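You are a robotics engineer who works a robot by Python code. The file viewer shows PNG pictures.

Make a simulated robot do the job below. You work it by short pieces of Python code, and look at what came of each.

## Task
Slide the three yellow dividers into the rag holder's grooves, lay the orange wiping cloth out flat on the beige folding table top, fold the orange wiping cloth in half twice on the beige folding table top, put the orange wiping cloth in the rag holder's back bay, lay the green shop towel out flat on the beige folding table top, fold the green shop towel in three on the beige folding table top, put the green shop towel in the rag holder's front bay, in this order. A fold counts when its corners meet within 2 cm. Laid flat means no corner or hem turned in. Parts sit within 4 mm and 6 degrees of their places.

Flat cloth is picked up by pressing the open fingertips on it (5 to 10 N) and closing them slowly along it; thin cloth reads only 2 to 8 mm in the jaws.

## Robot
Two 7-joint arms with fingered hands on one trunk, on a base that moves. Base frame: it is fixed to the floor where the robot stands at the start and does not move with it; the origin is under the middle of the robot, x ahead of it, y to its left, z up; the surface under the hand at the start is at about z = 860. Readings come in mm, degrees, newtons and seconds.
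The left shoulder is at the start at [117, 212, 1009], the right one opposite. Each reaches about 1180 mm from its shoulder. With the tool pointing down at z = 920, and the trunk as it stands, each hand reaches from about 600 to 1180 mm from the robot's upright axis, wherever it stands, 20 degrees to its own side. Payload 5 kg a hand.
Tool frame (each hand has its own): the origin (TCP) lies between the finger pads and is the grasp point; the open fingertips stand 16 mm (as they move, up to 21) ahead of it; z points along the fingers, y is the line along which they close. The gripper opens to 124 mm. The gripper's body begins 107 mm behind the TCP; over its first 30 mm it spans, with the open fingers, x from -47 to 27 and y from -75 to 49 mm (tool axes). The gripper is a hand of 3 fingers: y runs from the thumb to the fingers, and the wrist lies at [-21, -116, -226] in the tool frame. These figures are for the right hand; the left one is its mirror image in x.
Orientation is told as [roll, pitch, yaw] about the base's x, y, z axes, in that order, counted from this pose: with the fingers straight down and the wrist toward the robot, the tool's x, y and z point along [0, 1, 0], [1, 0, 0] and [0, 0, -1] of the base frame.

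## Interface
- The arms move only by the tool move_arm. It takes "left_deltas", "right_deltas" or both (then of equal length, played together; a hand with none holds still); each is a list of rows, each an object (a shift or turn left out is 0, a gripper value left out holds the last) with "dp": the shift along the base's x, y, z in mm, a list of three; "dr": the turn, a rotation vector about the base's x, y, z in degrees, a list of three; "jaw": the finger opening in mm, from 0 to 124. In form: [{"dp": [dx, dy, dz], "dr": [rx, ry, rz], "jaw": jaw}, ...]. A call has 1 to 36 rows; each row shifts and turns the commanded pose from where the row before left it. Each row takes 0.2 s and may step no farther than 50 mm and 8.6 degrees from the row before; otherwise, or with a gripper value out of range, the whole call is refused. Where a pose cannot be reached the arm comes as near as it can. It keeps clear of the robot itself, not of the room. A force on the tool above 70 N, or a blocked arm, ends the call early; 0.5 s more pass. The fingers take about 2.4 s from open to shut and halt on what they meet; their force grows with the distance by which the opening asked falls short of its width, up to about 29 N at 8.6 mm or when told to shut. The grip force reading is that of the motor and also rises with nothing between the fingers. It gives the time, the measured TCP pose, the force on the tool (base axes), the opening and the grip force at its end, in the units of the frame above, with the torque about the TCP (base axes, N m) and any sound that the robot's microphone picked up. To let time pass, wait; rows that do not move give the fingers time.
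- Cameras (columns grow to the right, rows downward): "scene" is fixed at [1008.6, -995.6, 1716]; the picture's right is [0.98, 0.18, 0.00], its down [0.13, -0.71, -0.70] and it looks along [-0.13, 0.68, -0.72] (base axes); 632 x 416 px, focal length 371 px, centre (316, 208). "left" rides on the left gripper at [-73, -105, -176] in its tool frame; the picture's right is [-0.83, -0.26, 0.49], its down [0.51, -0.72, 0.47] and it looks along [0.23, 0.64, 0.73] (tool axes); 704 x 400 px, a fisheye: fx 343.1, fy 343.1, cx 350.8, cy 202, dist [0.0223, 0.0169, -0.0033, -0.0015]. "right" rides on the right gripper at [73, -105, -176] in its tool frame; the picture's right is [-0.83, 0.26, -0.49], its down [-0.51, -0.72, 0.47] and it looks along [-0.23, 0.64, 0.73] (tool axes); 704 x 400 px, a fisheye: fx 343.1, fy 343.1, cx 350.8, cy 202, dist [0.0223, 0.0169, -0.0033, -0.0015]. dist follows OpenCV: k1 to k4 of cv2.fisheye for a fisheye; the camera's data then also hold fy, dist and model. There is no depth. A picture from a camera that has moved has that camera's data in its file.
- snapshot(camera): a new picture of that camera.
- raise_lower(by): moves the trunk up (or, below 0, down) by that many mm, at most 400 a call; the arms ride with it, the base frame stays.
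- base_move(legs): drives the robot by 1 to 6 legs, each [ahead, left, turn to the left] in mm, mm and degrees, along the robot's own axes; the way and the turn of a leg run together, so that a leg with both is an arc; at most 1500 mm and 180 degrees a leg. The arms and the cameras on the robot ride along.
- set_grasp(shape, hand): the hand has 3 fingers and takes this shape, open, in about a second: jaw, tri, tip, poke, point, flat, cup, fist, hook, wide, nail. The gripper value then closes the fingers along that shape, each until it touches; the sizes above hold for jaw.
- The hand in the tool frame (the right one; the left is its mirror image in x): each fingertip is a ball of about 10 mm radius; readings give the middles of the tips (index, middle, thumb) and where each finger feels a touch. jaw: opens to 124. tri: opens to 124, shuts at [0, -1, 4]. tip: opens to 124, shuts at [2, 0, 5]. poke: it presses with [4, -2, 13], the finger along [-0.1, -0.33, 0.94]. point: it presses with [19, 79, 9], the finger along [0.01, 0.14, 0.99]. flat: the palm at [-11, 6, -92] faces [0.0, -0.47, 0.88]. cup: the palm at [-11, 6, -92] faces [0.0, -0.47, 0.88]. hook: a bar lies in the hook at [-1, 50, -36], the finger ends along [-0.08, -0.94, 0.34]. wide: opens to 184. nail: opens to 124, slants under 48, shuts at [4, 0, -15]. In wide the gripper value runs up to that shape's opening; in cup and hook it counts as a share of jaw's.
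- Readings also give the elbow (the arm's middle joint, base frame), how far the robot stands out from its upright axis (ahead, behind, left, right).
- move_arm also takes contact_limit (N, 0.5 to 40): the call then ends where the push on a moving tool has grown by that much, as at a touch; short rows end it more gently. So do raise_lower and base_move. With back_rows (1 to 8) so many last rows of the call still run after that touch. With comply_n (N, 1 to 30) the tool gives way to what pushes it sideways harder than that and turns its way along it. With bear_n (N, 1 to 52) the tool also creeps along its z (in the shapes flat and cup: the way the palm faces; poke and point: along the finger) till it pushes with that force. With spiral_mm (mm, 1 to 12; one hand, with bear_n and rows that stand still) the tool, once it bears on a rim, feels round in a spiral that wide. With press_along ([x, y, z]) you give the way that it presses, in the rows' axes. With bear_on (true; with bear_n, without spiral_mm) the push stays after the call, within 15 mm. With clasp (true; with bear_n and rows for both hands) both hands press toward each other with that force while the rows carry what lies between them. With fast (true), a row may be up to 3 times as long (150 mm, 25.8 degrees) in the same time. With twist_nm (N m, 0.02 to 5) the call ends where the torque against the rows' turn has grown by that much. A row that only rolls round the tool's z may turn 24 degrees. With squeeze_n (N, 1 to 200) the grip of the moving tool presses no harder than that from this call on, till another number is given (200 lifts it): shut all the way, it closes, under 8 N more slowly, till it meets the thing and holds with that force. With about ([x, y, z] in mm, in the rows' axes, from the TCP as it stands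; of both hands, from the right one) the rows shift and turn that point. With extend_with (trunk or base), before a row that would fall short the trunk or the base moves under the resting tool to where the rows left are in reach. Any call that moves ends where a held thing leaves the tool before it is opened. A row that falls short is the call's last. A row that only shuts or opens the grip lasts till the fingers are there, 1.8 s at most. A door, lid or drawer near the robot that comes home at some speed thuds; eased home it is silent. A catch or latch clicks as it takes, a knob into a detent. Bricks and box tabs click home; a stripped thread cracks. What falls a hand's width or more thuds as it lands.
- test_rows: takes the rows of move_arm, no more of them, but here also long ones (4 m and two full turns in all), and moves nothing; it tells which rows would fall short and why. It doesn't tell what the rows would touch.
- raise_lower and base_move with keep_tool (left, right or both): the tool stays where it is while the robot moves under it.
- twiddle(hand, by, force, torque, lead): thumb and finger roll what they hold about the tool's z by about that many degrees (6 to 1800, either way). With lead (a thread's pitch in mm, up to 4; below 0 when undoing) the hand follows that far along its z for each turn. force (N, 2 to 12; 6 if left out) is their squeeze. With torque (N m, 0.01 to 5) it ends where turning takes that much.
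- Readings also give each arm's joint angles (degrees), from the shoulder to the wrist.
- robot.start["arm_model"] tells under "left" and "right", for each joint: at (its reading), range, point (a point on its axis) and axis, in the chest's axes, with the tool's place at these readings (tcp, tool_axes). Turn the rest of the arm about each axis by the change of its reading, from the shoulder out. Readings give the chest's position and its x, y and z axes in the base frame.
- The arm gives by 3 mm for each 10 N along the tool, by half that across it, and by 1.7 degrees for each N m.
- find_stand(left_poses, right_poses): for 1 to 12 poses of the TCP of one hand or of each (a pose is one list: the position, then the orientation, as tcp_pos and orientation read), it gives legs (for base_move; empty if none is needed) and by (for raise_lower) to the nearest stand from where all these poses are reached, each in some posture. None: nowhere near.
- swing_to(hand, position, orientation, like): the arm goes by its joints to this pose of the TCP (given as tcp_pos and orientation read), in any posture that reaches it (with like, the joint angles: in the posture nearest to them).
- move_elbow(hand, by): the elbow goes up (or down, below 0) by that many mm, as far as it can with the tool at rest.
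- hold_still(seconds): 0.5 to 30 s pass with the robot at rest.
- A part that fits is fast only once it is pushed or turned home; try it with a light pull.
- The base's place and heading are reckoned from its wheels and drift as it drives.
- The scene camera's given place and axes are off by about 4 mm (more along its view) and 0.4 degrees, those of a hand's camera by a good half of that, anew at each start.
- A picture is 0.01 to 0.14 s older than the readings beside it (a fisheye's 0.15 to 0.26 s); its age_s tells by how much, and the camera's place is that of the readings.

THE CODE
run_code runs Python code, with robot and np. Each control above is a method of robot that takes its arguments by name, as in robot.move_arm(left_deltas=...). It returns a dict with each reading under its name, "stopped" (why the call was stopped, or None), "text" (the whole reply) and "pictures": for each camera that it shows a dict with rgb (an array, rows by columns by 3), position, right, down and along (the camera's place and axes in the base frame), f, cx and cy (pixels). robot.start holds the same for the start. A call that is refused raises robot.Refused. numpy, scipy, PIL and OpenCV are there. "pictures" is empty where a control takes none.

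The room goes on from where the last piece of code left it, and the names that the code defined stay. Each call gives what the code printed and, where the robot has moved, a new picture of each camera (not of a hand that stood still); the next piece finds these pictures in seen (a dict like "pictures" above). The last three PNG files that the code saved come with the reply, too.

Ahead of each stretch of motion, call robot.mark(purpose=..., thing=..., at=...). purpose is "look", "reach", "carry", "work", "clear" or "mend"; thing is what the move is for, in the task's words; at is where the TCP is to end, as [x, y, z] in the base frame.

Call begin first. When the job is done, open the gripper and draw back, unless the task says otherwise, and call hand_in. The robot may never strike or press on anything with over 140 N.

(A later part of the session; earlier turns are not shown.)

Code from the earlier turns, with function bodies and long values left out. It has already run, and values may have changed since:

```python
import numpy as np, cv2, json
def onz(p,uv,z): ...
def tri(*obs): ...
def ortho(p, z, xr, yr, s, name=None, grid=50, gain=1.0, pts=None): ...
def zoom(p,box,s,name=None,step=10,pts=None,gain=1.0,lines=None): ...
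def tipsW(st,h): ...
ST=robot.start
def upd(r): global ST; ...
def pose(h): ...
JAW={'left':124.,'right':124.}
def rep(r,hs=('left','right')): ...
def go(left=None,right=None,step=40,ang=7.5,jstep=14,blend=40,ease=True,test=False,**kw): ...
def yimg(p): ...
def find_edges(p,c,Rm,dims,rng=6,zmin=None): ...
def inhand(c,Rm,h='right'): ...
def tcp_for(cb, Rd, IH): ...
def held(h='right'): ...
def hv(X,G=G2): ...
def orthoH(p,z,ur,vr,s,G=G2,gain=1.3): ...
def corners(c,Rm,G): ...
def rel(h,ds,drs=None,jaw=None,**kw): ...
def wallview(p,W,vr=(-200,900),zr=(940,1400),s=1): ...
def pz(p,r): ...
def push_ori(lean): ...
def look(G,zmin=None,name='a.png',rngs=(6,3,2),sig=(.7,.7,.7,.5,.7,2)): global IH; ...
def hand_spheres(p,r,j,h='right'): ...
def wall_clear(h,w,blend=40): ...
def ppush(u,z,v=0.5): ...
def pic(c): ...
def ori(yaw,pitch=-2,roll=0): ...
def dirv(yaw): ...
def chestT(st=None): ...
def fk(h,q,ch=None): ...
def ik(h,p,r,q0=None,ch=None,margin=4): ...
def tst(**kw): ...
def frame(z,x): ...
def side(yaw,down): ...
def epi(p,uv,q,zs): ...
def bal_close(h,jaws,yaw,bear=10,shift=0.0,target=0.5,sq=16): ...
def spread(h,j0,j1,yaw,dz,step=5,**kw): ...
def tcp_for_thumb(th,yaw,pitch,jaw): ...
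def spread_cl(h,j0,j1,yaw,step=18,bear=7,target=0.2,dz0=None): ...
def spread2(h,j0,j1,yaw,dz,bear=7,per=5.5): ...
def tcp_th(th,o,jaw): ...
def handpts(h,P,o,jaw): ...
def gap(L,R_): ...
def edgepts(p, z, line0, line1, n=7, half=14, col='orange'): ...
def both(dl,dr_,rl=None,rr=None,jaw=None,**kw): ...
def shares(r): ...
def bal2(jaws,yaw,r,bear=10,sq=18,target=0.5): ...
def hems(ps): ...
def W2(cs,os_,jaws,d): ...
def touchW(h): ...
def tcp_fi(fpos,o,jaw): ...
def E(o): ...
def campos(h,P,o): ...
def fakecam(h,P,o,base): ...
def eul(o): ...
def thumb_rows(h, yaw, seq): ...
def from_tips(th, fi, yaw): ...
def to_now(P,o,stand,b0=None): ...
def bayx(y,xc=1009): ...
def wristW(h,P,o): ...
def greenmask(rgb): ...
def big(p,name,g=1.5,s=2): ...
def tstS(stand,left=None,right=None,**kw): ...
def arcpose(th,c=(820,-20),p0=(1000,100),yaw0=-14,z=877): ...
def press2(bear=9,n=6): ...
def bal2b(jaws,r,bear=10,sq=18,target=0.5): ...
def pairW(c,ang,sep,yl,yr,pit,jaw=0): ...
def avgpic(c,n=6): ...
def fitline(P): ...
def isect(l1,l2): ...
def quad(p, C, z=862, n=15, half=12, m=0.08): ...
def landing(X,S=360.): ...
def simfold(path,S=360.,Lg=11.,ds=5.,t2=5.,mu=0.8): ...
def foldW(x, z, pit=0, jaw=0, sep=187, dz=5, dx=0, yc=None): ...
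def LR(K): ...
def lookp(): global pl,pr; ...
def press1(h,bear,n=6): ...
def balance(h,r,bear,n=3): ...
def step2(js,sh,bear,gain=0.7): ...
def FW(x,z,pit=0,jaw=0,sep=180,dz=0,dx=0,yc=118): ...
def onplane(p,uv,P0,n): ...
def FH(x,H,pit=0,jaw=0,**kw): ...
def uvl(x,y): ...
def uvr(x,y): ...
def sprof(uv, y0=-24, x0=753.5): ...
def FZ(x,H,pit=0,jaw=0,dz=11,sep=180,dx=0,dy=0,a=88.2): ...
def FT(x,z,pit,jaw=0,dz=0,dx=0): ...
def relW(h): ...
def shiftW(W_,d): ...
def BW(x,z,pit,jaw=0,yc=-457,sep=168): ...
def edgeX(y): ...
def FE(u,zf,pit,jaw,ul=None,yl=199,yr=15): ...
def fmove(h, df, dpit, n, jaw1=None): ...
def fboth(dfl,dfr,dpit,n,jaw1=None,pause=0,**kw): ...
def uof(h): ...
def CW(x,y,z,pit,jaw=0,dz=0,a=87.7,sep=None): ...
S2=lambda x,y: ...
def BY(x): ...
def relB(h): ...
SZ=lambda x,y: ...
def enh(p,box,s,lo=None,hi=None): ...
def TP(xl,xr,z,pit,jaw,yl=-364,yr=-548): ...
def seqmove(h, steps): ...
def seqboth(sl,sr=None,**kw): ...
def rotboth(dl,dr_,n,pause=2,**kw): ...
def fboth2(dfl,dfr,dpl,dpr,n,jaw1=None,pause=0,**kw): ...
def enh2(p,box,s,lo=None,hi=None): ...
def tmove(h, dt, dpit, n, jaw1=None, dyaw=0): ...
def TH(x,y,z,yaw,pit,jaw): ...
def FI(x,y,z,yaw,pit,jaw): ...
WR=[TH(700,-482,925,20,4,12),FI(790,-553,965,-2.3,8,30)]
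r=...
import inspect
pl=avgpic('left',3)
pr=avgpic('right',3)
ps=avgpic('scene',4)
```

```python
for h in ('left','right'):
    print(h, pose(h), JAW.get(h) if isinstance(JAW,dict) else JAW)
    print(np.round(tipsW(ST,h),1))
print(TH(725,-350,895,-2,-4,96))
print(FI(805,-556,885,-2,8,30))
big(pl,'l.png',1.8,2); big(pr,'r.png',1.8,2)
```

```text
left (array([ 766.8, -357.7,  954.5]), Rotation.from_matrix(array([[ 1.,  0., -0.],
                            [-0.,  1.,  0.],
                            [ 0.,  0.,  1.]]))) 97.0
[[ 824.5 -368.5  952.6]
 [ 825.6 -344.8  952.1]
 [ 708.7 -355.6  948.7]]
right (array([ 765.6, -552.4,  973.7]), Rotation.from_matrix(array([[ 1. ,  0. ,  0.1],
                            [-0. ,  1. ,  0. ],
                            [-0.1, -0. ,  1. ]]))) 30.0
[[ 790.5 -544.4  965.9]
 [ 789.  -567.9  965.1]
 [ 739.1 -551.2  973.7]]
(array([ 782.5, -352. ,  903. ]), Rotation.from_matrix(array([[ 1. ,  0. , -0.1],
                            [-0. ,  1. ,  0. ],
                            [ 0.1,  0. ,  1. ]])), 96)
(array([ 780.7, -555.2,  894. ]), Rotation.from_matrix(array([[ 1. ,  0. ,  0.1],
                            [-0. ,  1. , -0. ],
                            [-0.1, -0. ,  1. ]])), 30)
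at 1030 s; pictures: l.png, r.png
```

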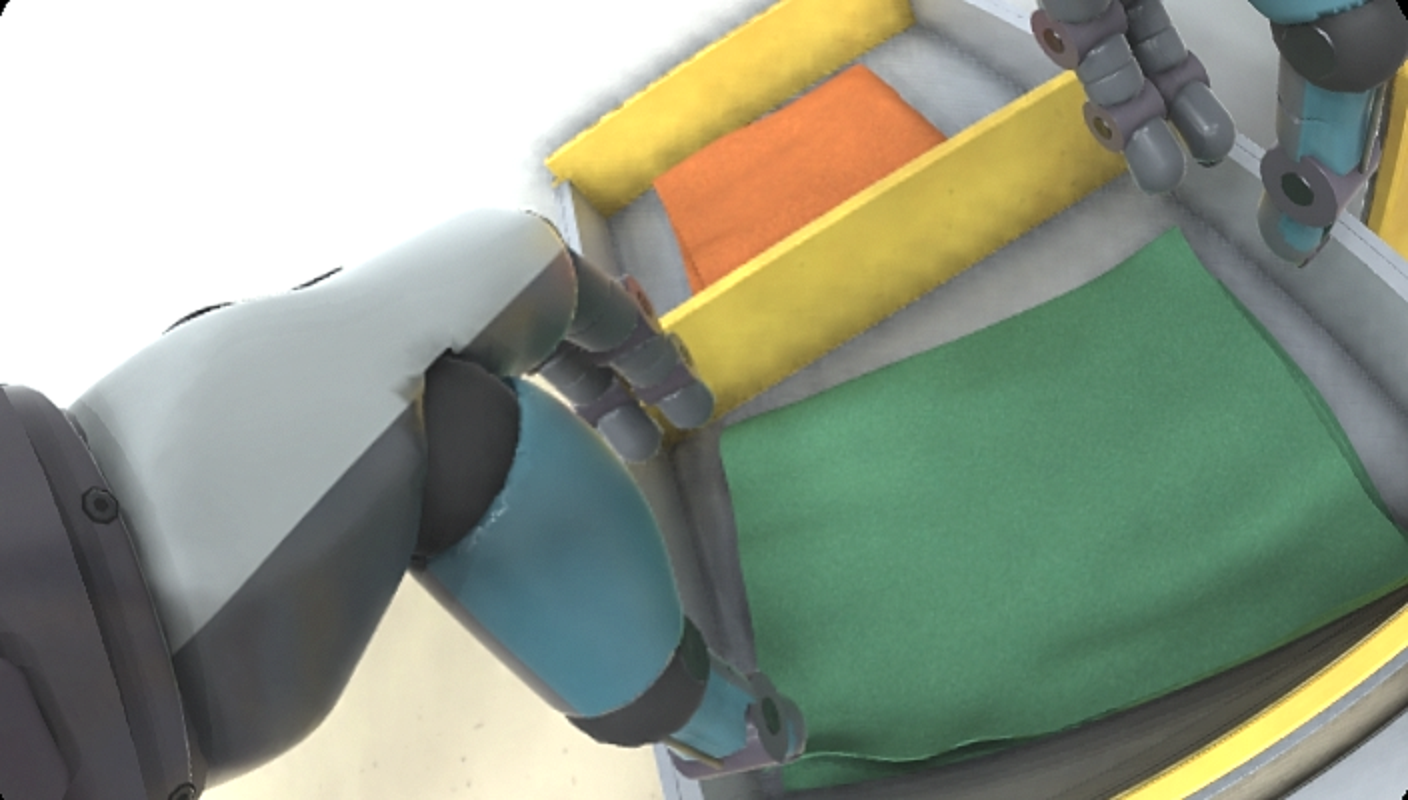

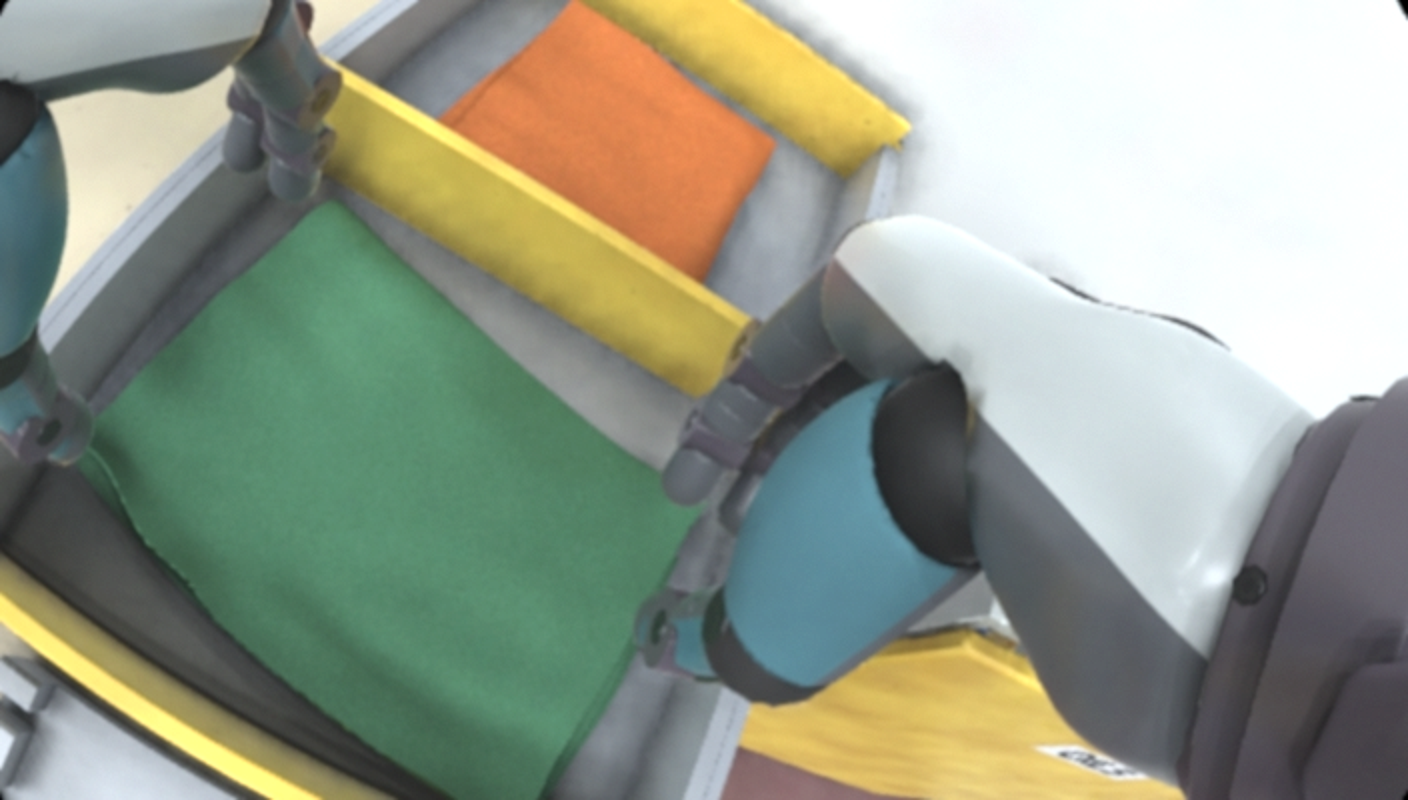

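```python
pl=avgpic('left',10); pr=avgpic('right',10); ps=avgpic('scene',12)
ortho(pl,873,(740,850),(-615,-530),9,'l.png',grid=20,gain=2.3)
ortho(pr,873,(740,850),(-615,-530),9,'r.png',grid=20,gain=2.3)
zoom(ps,(235,295,290,330),20,'s.png',step=5,gain=2.4)
print(pl['position'],pr['position'])
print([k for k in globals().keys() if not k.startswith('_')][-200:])
```

```text
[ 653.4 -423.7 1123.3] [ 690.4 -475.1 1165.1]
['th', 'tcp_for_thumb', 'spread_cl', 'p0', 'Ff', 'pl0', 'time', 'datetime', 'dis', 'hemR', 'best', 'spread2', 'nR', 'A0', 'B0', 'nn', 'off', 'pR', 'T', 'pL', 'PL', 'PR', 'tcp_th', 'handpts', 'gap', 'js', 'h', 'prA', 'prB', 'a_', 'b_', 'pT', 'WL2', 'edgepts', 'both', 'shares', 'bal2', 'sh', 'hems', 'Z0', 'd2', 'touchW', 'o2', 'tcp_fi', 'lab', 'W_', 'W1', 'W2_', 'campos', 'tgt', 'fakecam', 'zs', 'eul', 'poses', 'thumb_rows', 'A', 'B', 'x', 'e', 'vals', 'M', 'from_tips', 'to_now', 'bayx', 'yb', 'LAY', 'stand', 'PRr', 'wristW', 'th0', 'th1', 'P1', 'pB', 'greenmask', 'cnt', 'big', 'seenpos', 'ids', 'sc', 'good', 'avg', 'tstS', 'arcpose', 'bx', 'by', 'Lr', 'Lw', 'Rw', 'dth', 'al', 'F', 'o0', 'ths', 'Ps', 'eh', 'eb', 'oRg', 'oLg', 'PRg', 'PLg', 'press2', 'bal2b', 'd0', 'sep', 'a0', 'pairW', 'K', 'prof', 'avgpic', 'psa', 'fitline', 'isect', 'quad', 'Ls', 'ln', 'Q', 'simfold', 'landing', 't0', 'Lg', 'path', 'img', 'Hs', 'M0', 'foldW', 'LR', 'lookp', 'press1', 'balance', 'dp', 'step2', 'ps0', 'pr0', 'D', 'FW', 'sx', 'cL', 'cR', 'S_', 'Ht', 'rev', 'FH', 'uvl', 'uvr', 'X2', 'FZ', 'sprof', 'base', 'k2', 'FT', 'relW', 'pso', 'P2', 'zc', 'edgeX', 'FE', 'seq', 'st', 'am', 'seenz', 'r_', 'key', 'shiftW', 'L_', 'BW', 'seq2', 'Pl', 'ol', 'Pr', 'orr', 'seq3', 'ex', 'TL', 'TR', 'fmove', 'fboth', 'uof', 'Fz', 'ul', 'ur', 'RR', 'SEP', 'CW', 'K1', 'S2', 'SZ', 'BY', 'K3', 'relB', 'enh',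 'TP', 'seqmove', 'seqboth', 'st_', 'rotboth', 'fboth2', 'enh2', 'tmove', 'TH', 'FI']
at 1030 s; pictures: l.png, r.png, s.png
```

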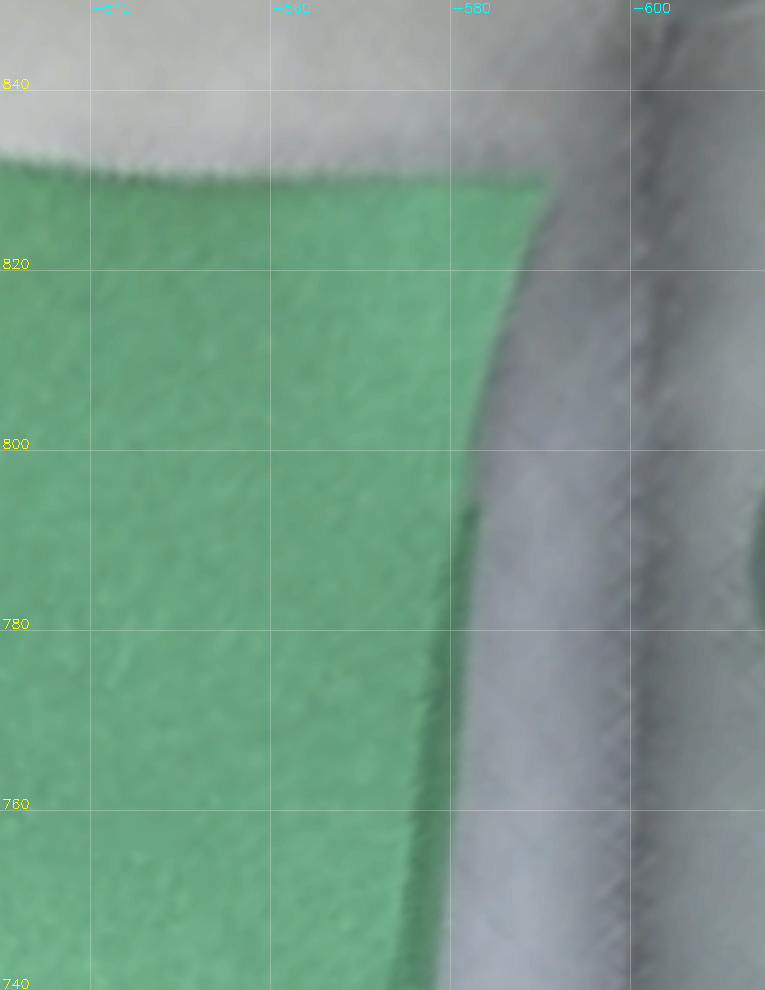

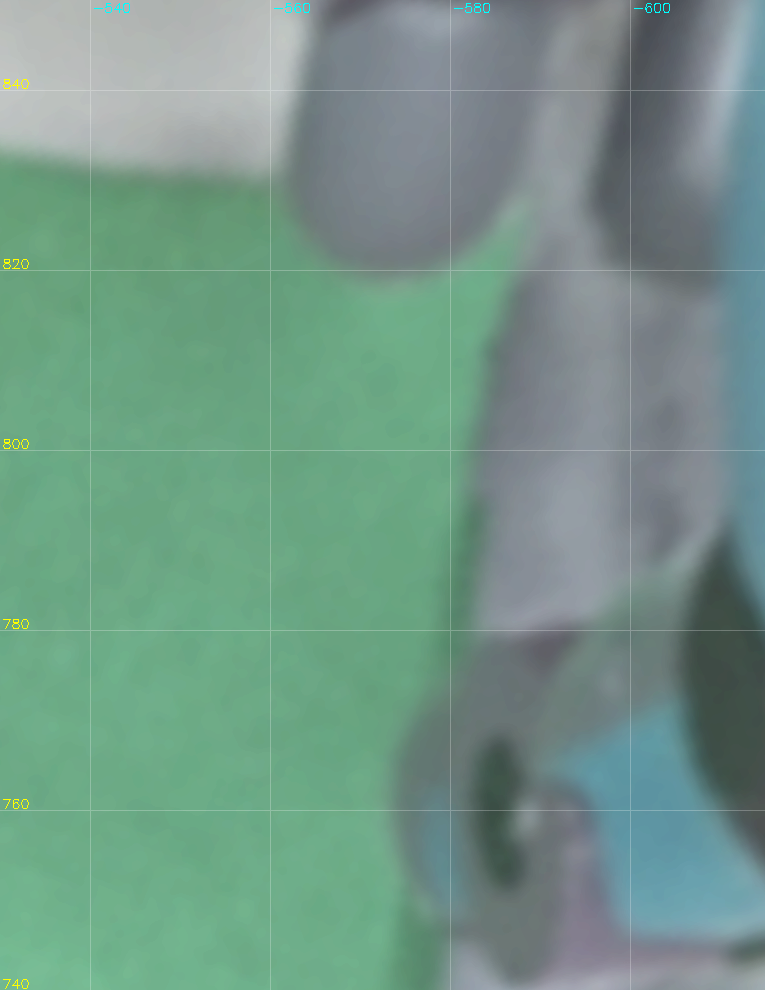

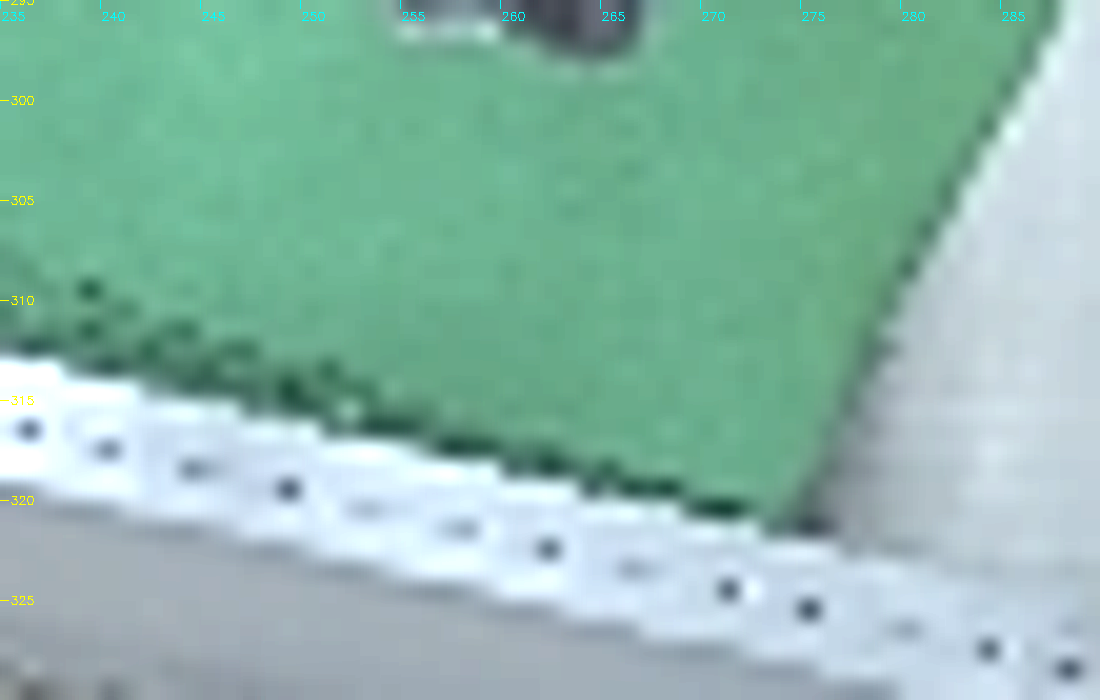

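```python
for k in ['Q','Ls','Lg','ln','Hs','Ht','D','M0','t0','cL','cR','S_','SEP','SZ','S2','BY','L_','RR','sx','X2']:
    v=globals().get(k)
    try: print(k, np.round(np.array(v,dtype=float),1) if not callable(v) else 'fn')
    except Exception as e: print(k, str(v)[:300])
import glob,os
print(sorted([(os.path.getmtime(f),f) for f in glob.glob('*')])[-40:])
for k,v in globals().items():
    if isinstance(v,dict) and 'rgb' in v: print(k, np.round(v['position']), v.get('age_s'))
```

```text
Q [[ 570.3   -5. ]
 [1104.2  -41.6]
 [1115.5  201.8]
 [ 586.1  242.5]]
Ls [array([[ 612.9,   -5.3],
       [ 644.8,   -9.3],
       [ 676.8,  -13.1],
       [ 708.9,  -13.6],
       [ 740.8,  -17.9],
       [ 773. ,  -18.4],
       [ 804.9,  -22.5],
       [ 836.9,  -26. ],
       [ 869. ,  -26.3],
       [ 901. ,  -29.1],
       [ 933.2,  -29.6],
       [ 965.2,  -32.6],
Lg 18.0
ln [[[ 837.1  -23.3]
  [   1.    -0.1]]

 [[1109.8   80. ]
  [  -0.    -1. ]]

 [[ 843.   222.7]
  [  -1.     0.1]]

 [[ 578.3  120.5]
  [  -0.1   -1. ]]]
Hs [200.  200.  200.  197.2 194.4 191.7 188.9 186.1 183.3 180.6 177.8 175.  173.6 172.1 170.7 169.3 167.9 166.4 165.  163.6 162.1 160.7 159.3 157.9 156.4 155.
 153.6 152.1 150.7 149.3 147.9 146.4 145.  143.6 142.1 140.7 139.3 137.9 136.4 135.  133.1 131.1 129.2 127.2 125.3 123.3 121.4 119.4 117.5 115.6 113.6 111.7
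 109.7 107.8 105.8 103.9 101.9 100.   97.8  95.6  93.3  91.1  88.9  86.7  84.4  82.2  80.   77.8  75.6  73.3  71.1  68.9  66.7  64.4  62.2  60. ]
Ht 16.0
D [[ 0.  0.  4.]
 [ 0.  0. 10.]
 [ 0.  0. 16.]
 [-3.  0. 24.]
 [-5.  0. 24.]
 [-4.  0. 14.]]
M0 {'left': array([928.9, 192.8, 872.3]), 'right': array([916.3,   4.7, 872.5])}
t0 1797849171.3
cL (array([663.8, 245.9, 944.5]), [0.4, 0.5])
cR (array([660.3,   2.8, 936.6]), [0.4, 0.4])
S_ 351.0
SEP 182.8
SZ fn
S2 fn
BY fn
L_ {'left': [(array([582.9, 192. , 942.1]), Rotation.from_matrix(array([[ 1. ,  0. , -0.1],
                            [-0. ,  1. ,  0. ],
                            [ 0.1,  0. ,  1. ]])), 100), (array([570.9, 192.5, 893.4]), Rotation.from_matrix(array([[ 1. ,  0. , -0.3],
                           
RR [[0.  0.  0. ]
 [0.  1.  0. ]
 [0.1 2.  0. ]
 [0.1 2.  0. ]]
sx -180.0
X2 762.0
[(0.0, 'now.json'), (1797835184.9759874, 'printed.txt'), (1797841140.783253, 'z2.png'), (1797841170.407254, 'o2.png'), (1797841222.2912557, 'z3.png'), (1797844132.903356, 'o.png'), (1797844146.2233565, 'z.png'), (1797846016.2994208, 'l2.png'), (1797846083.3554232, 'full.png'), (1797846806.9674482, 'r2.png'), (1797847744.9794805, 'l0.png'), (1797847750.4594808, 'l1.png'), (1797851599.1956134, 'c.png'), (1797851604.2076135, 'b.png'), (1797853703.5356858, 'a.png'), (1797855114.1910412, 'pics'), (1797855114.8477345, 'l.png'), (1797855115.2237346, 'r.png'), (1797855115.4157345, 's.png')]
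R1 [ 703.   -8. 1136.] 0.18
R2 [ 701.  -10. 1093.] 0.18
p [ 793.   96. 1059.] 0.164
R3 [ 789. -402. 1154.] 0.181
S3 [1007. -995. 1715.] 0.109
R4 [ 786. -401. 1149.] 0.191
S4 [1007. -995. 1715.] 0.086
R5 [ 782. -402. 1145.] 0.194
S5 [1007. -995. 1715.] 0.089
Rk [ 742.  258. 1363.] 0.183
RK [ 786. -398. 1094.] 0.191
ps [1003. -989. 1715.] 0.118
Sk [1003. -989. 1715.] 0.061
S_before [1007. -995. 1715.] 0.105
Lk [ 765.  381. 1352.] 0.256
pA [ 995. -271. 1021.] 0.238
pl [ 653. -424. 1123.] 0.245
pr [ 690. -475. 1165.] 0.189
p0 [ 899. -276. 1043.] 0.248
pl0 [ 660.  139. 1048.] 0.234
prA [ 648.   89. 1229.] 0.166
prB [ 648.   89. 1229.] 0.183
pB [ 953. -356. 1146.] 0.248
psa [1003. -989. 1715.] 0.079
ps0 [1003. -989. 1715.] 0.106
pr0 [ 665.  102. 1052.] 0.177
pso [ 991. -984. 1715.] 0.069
at 1030 s; pictures: none, as the robot has not moved
```

```python
import json,re
js_=sorted([(int(re.match(r'pics/(\d+)_',f).group(1)),f) for f in glob.glob('pics/*.json')])
print(open(js_[-1][1]).read()[:900])
last=None
out=[]
for n,f in js_:
    if n<1900: continue
    d=json.load(open(f)); c=f.split('_')[1][:-5]
    if c!='left': continue
    p=np.round(d['position'])
    if last is None or np.abs(p-last).max()>1.5: out.append((n,p.astype(int).tolist()))
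    last=p
print(out)
```

```text
{"position": [1008.5, -995.6, 1716.0], "right": [0.9833, 0.1819, 0.0], "down": [0.1305, -0.7056, -0.6965], "along": [-0.1267, 0.6849, -0.7175], "f": 371.4, "cx": 316.0, "cy": 208.0, "age_s": 0.118}
[(1908, [757, 113, 1094]), (1912, [619, 118, 1170]), (2005, [616, 132, 1169]), (2023, [393, 129, 1003]), (2035, [377, 134, 963]), (2046, [388, 134, 988]), (2069, [390, 133, 965]), (2072, [303, 138, 888]), (2090, [325, 137, 907]), (2107, [322, 136, 915]), (2117, [340, 134, 967]), (2135, [709, -434, 1254]), (2155, [668, -433, 1152]), (2175, [584, -430, 1060]), (2195, [661, -435, 1222]), (2303, [667, -432, 1104]), (2326, [662, -438, 1063]), (2336, [653, -437, 1061]), (2367, [714, -438, 1084]), (2381, [675, -437, 1063]), (2396, [664, -437, 1061]), (2427, [653, -437, 1148]), (2531, [685, -436, 1063]), (2541, [687, -437, 1062]), (2567, [688, -436, 1064]), (2593, [695, -436, 1064]), (2620, [685, -436, 1063]), (2639, [675, -436, 1059]), (2661, [675, -435, 1058]), (2700, [651, -425, 1126])]
at 1030 s; pictures: none, as the robot has not moved
```

```python
from PIL import Image
def loadp(n0,n1,c):
    fs=[(n,f) for n,f in js_ if n0<=n<=n1 and f.endswith('_'+c+'.json')]
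    if not fs: return None
    ims=[np.asarray(Image.open(f[:-5]+'.png').convert('RGB')).astype(float) for n,f in fs]
    d=json.load(open(fs[-1][1])); d={k:(np.array(v) if isinstance(v,list) else v) for k,v in d.items()}
    d['rgb']=np.mean(ims,0).astype(np.uint8); return d
def tile(lst,name,cols=2,g=1.8):
    ims=[np.clip(p['rgb'].astype(float)*g,0,255).astype(np.uint8) for p in lst]
    H=max(i.shape[0] for i in ims); W=max(i.shape[1] for i in ims)
    rows=(len(ims)+cols-1)//cols
    o=np.zeros((rows*H,cols*W,3),np.uint8)
    for k,i in enumerate(ims): o[(k//cols)*H:(k//cols)*H+i.shape[0],(k%cols)*W:(k%cols)*W+i.shape[1]]=i
    Image.fromarray(o).save(name)
tile([loadp(n,n,'left') for n in (1912,2005,2117,2135,2155,2175)],'a.png')
S=[loadp(a,b,'scene') for a,b in ((2130,2150),(2151,2170),(2171,2190),(2191,2230))]
import cv2
ims=[cv2.resize(np.clip(s['rgb'][200:345,180:350].astype(float)*2,0,255).astype(np.uint8),None,fx=4.5,fy=4.5,interpolation=cv2.INTER_CUBIC) for s in S]
Image.fromarray(np.vstack([np.hstack(ims[:2]),np.hstack(ims[2:])])).save('b.png')
p=loadp(1912,2000,'left'); print(p.keys())
ortho(p,866,(620,900),(-40,260),3.3,'c.png',grid=50,gain=1.6)
```

```text
dict_keys(['position', 'right', 'down', 'along', 'f', 'cx', 'cy', 'fy', 'dist', 'model', 'age_s', 'rgb'])
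at 1030 s; pictures: a.png, b.png, c.png
```

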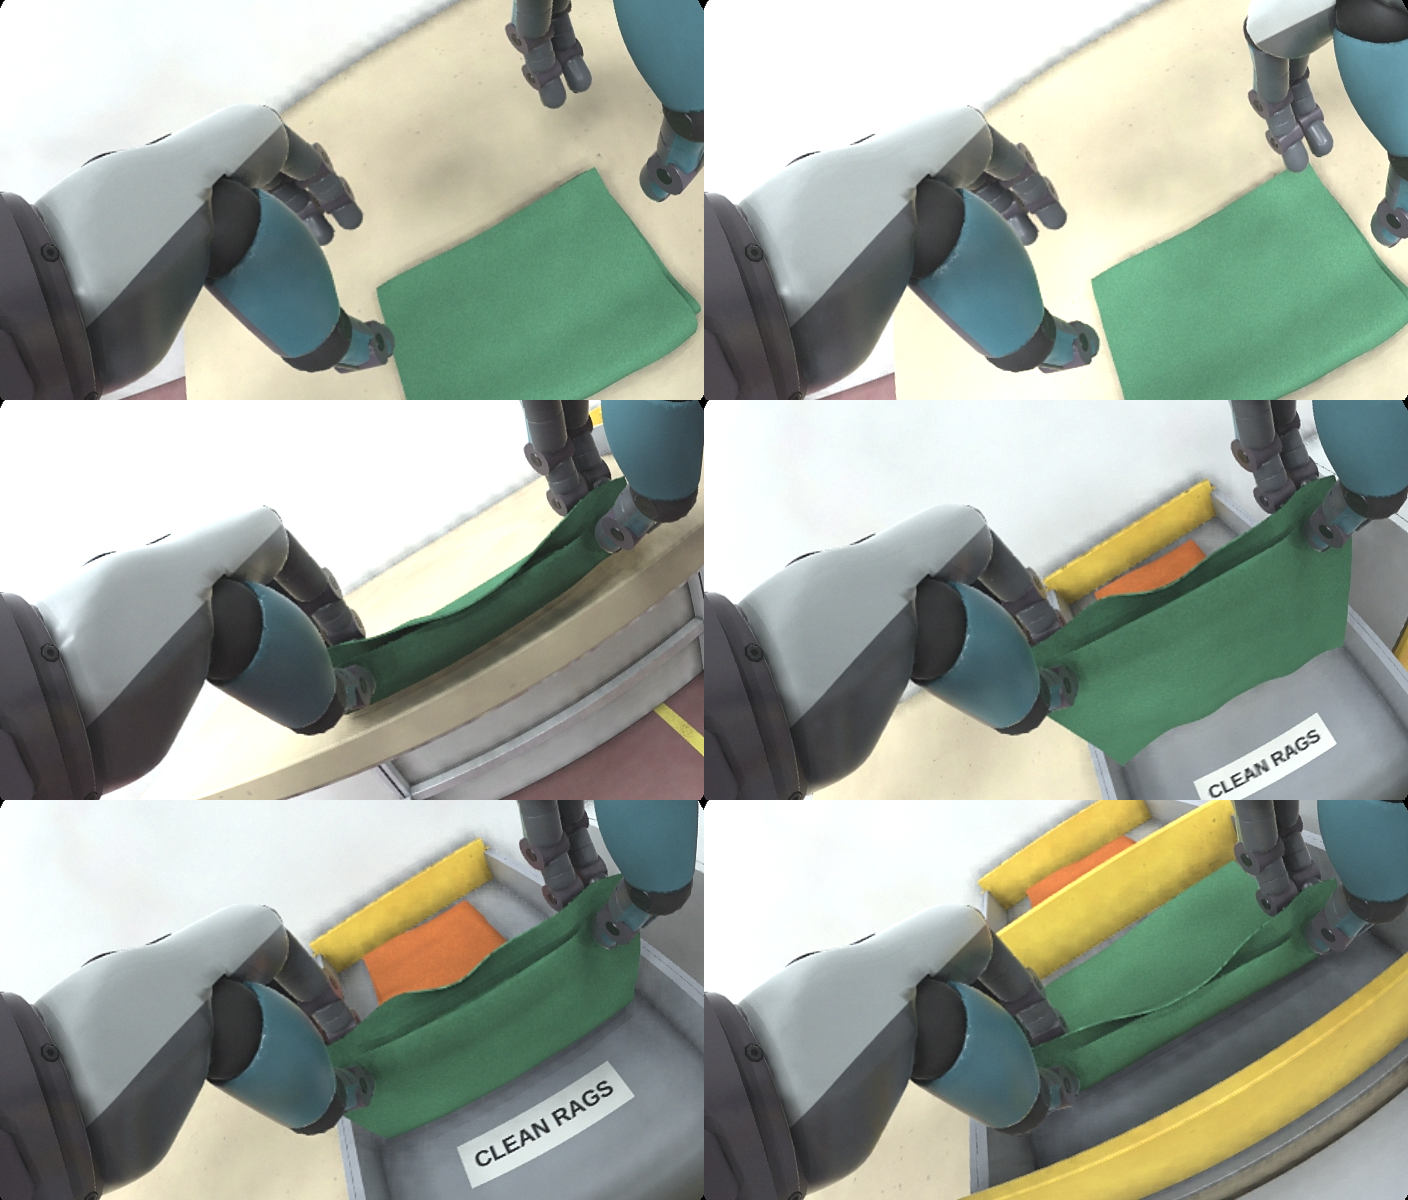

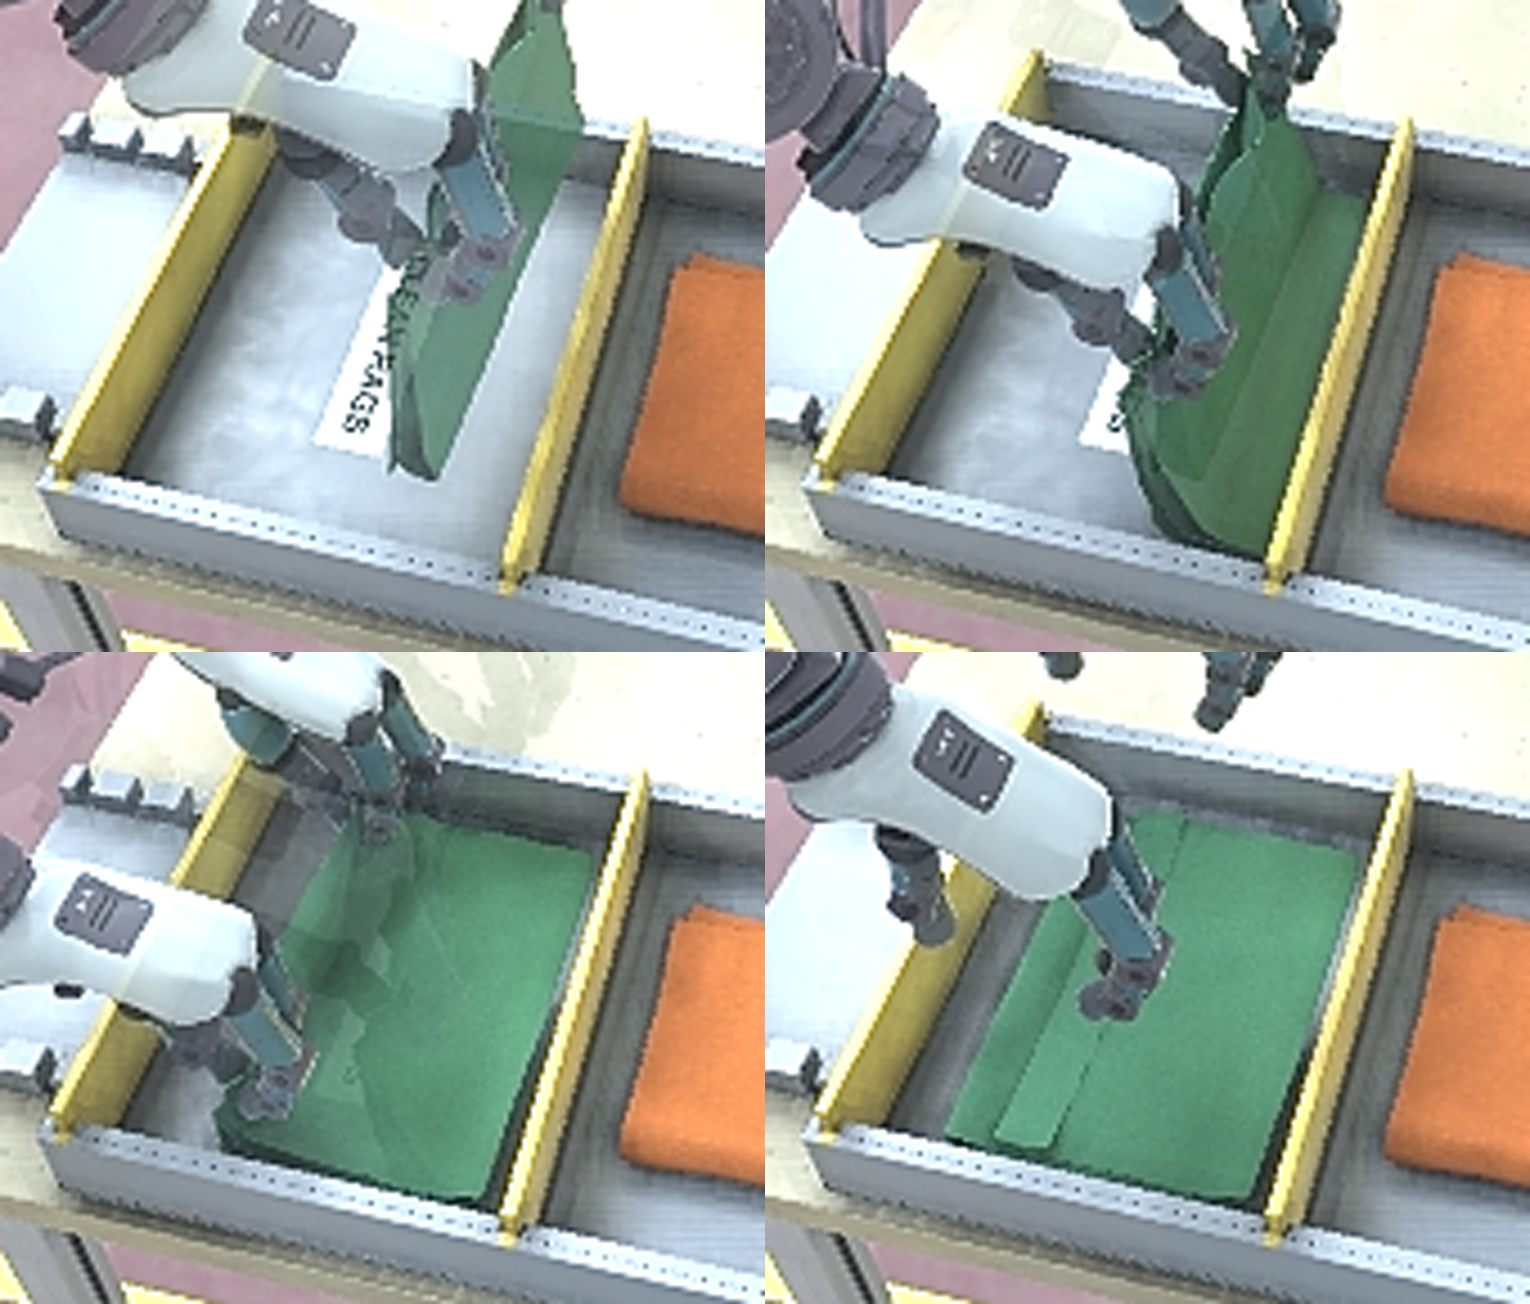

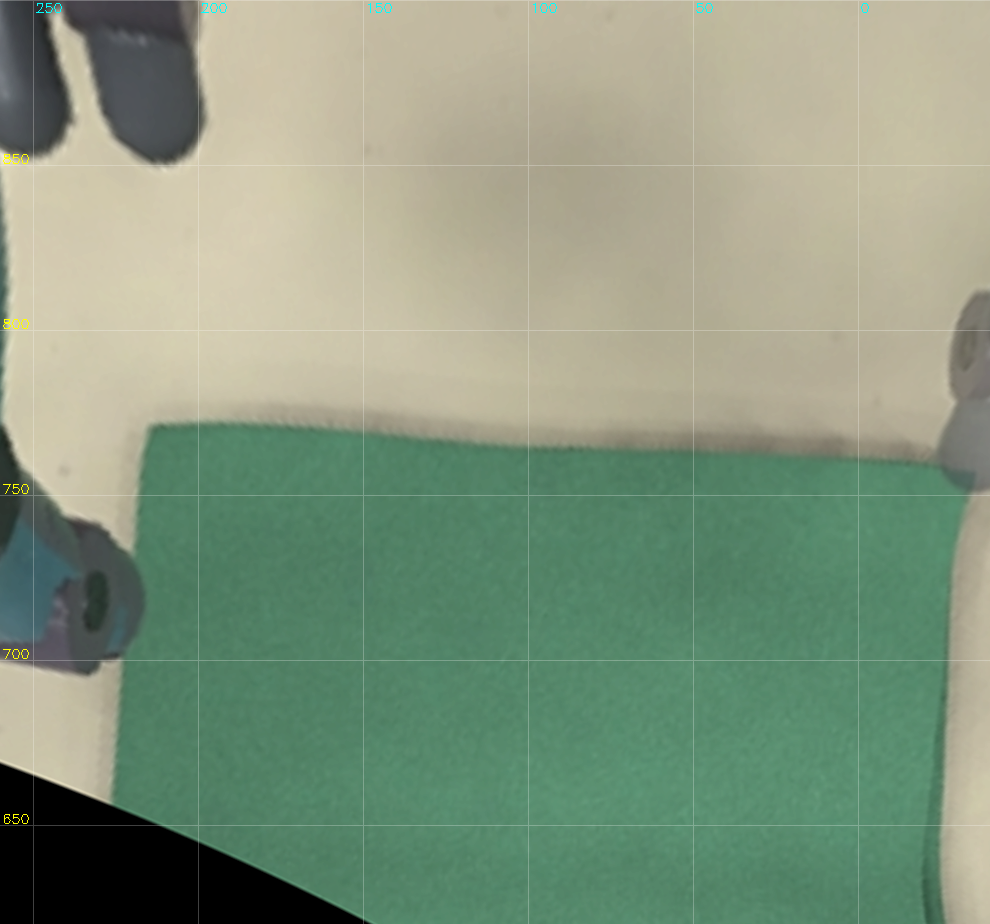

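```python
print([(n,f) for n,f in js_ if 2128<=n<=2200 and 'scene' in f])
def grp(c,n0,n1):
    G=[];last=None
    for n,f in js_:
        if n0<=n<=n1 and f.endswith('_'+c+'.json'):
            im=np.asarray(Image.open(f[:-5]+'.png').convert('RGB')).astype(float)
            im=cv2.GaussianBlur(im,(0,0),2); im/=im.mean()
            if last is None or (np.abs(im-last)>0.25).sum()>60: G.append([n,n])
            else: G[-1][1]=n
            last=im
    return G
G=grp('scene',1880,2800); print(G)
```

```text
[(2128, 'pics/2128_scene.json'), (2129, 'pics/2129_scene.json'), (2130, 'pics/2130_scene.json'), (2131, 'pics/2131_scene.json'), (2143, 'pics/2143_scene.json'), (2144, 'pics/2144_scene.json'), (2145, 'pics/2145_scene.json'), (2146, 'pics/2146_scene.json'), (2147, 'pics/2147_scene.json'), (2148, 'pics/2148_scene.json'), (2149, 'pics/2149_scene.json'), (2150, 'pics/2150_scene.json'), (2151, 'pics/2151_scene.json'), (2163, 'pics/2163_scene.json'), (2164, 'pics/2164_scene.json'), (2165, 'pics/2165_scene.json'), (2166, 'pics/2166_scene.json'), (2167, 'pics/2167_scene.json'), (2168, 'pics/2168_scene.json'), (2169, 'pics/2169_scene.json'), (2170, 'pics/2170_scene.json'), (2171, 'pics/2171_scene.json'), (2183, 'pics/2183_scene.json'), (2184, 'pics/2184_scene.json'), (2185, 'pics/2185_scene.json'), (2186, 'pics/2186_scene.json'), (2187, 'pics/2187_scene.json'), (2188, 'pics/2188_scene.json'), (2189, 'pics/2189_scene.json'), (2190, 'pics/2190_scene.json'), (2191, 'pics/2191_scene.json')]
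[[1882, 1890], [1900, 1908], [1918, 1942], [1954, 2003], [2011, 2019], [2031, 2031], [2043, 2043], [2054, 2066], [2069, 2069], [2080, 2088], [2096, 2104], [2113, 2113], [2123, 2131], [2143, 2151], [2163, 2171], [2183, 2191], [2203, 2299], [2323, 2323], [2332, 2332], [2348, 2364], [2379, 2379], [2393, 2393], [2408, 2424], [2439, 2527], [2539, 2539], [2549, 2591], [2601, 2617], [2626, 2636], [2645, 2657], [2667, 2677], [2687, 2697], [2706, 2716], [2732, 2790]]
at 1030 s; pictures: none, as the robot has not moved
```

```python
sH=loadp(2143,2151,'scene'); sL=loadp(2163,2171,'scene'); sR=loadp(2203,2299,'scene')
zoom(sH,(245,235,315,320),12,'a.png',step=5,gain=2.3)
zoom(sL,(240,255,310,335),12,'b.png',step=5,gain=2.3)
zoom(sR,(210,280,310,335),12,'c.png',step=5,gain=2.3)
```

```text
at 1030 s; pictures: a.png, b.png, c.png
```

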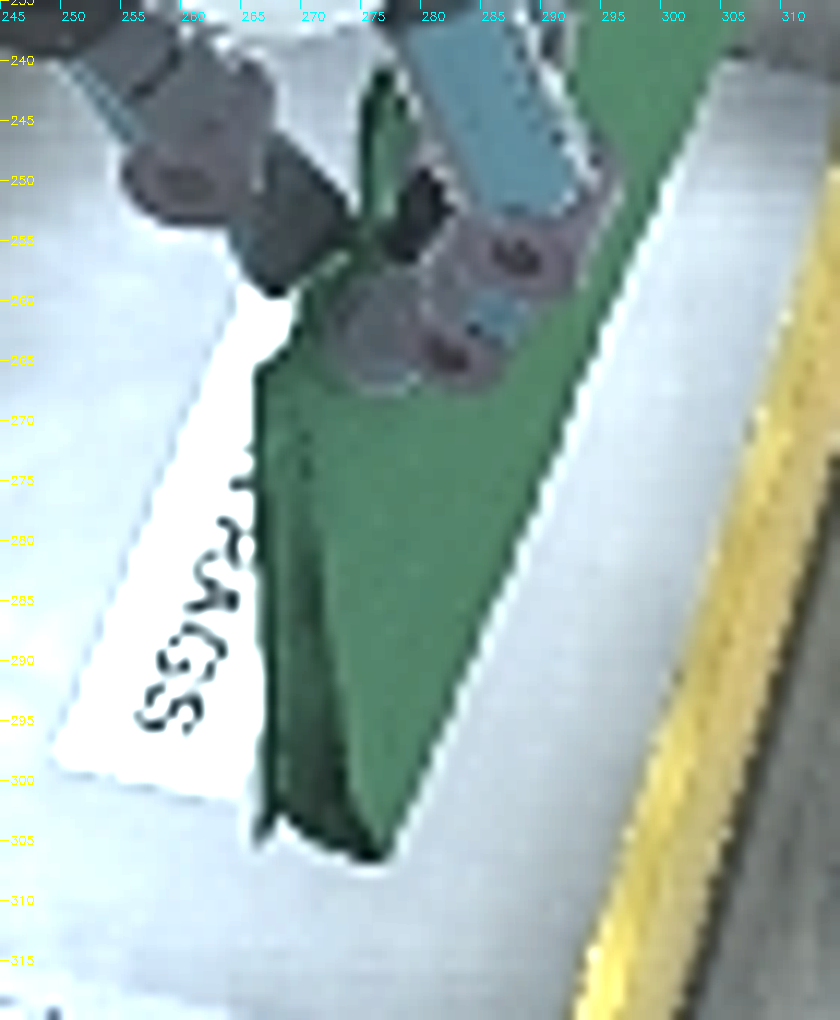

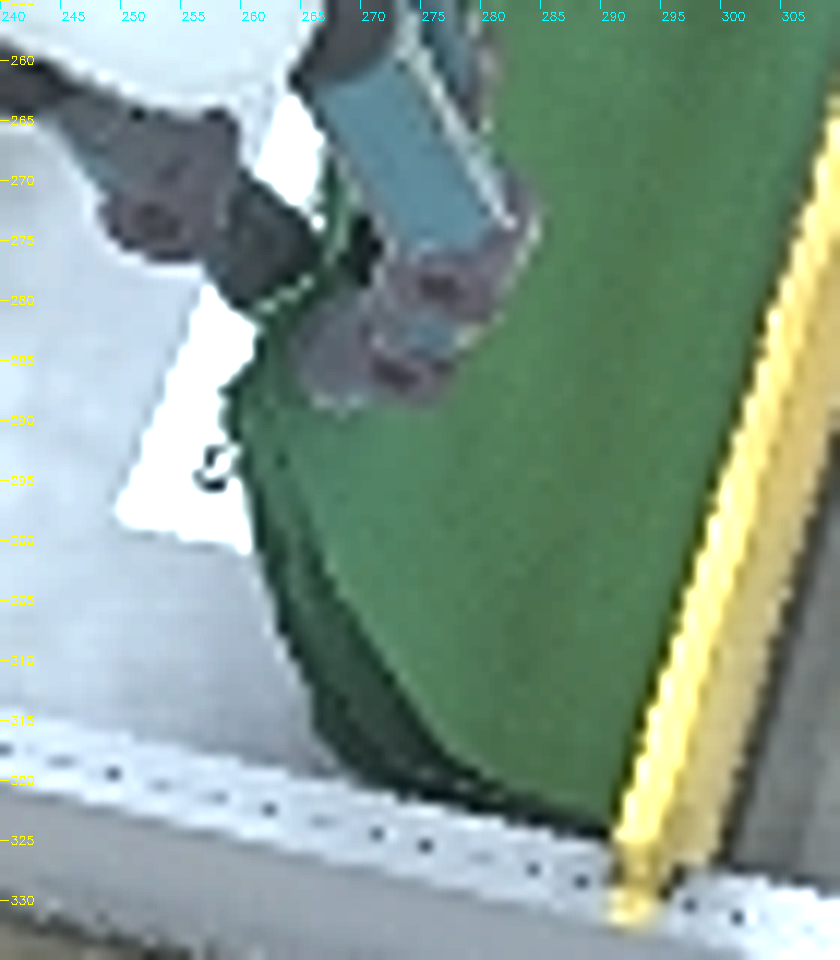

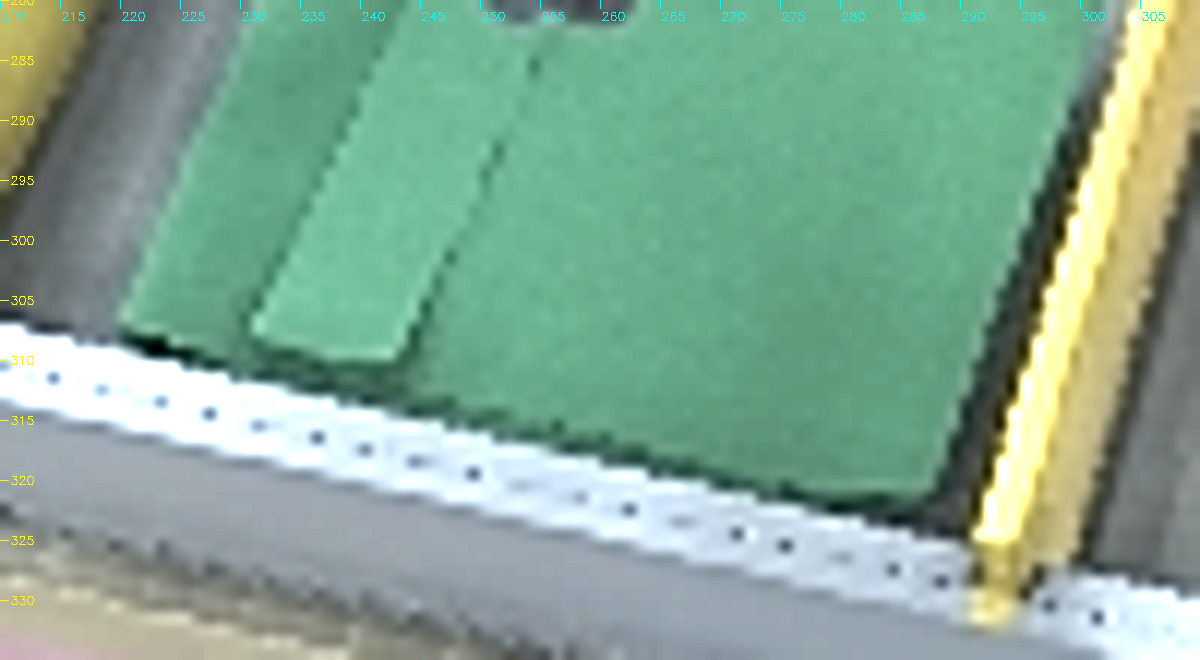

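```python
big(ps,'s.png',1.5,2)
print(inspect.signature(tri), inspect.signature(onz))
# corner pixel in left cam
def proj_(p,X):
    X=np.array(X,float)-p['position']; v=np.array([X@p['right'],X@p['down'],X@p['along']])
    if p.get('dist') is not None:
        uv,_=cv2.fisheye.projectPoints(v.reshape(1,1,3),np.zeros(3),np.zeros(3),np.array([[p['f'],0,p['cx']],[0,p.get('fy',p['f']),p['cy']],[0,0,1]]),np.array(p['dist'],float))
        return uv.ravel()
    return np.array([p['cx']+p['f']*v[0]/v[2],p['cy']+p['f']*v[1]/v[2]])
for z in (873,877,881,885,889,893):
    c=np.array(pl['position']); X=np.array([830.5,-591.3,873]); Y=c+(X-c)*(z-c[2])/(873-c[2])
    print(z,np.round(Y,1),np.round(proj_(ps,Y),1))
r=tst(left=[TH(727,-352,903,-2,-4,96),TH(722,-351,893,-2,-4,96)],right=[(np.array([770,-640,990.]),ori(-2,4),60),(np.array([790,-745,985.]),ori(-2,0),96)])
```

```text
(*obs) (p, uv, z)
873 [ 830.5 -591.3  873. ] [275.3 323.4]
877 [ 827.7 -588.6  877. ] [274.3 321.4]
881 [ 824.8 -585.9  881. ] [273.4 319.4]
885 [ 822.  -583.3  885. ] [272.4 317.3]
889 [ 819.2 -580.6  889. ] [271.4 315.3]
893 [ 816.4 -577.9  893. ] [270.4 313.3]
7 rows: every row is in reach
at 1030 s; pictures: scene, s.png
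```

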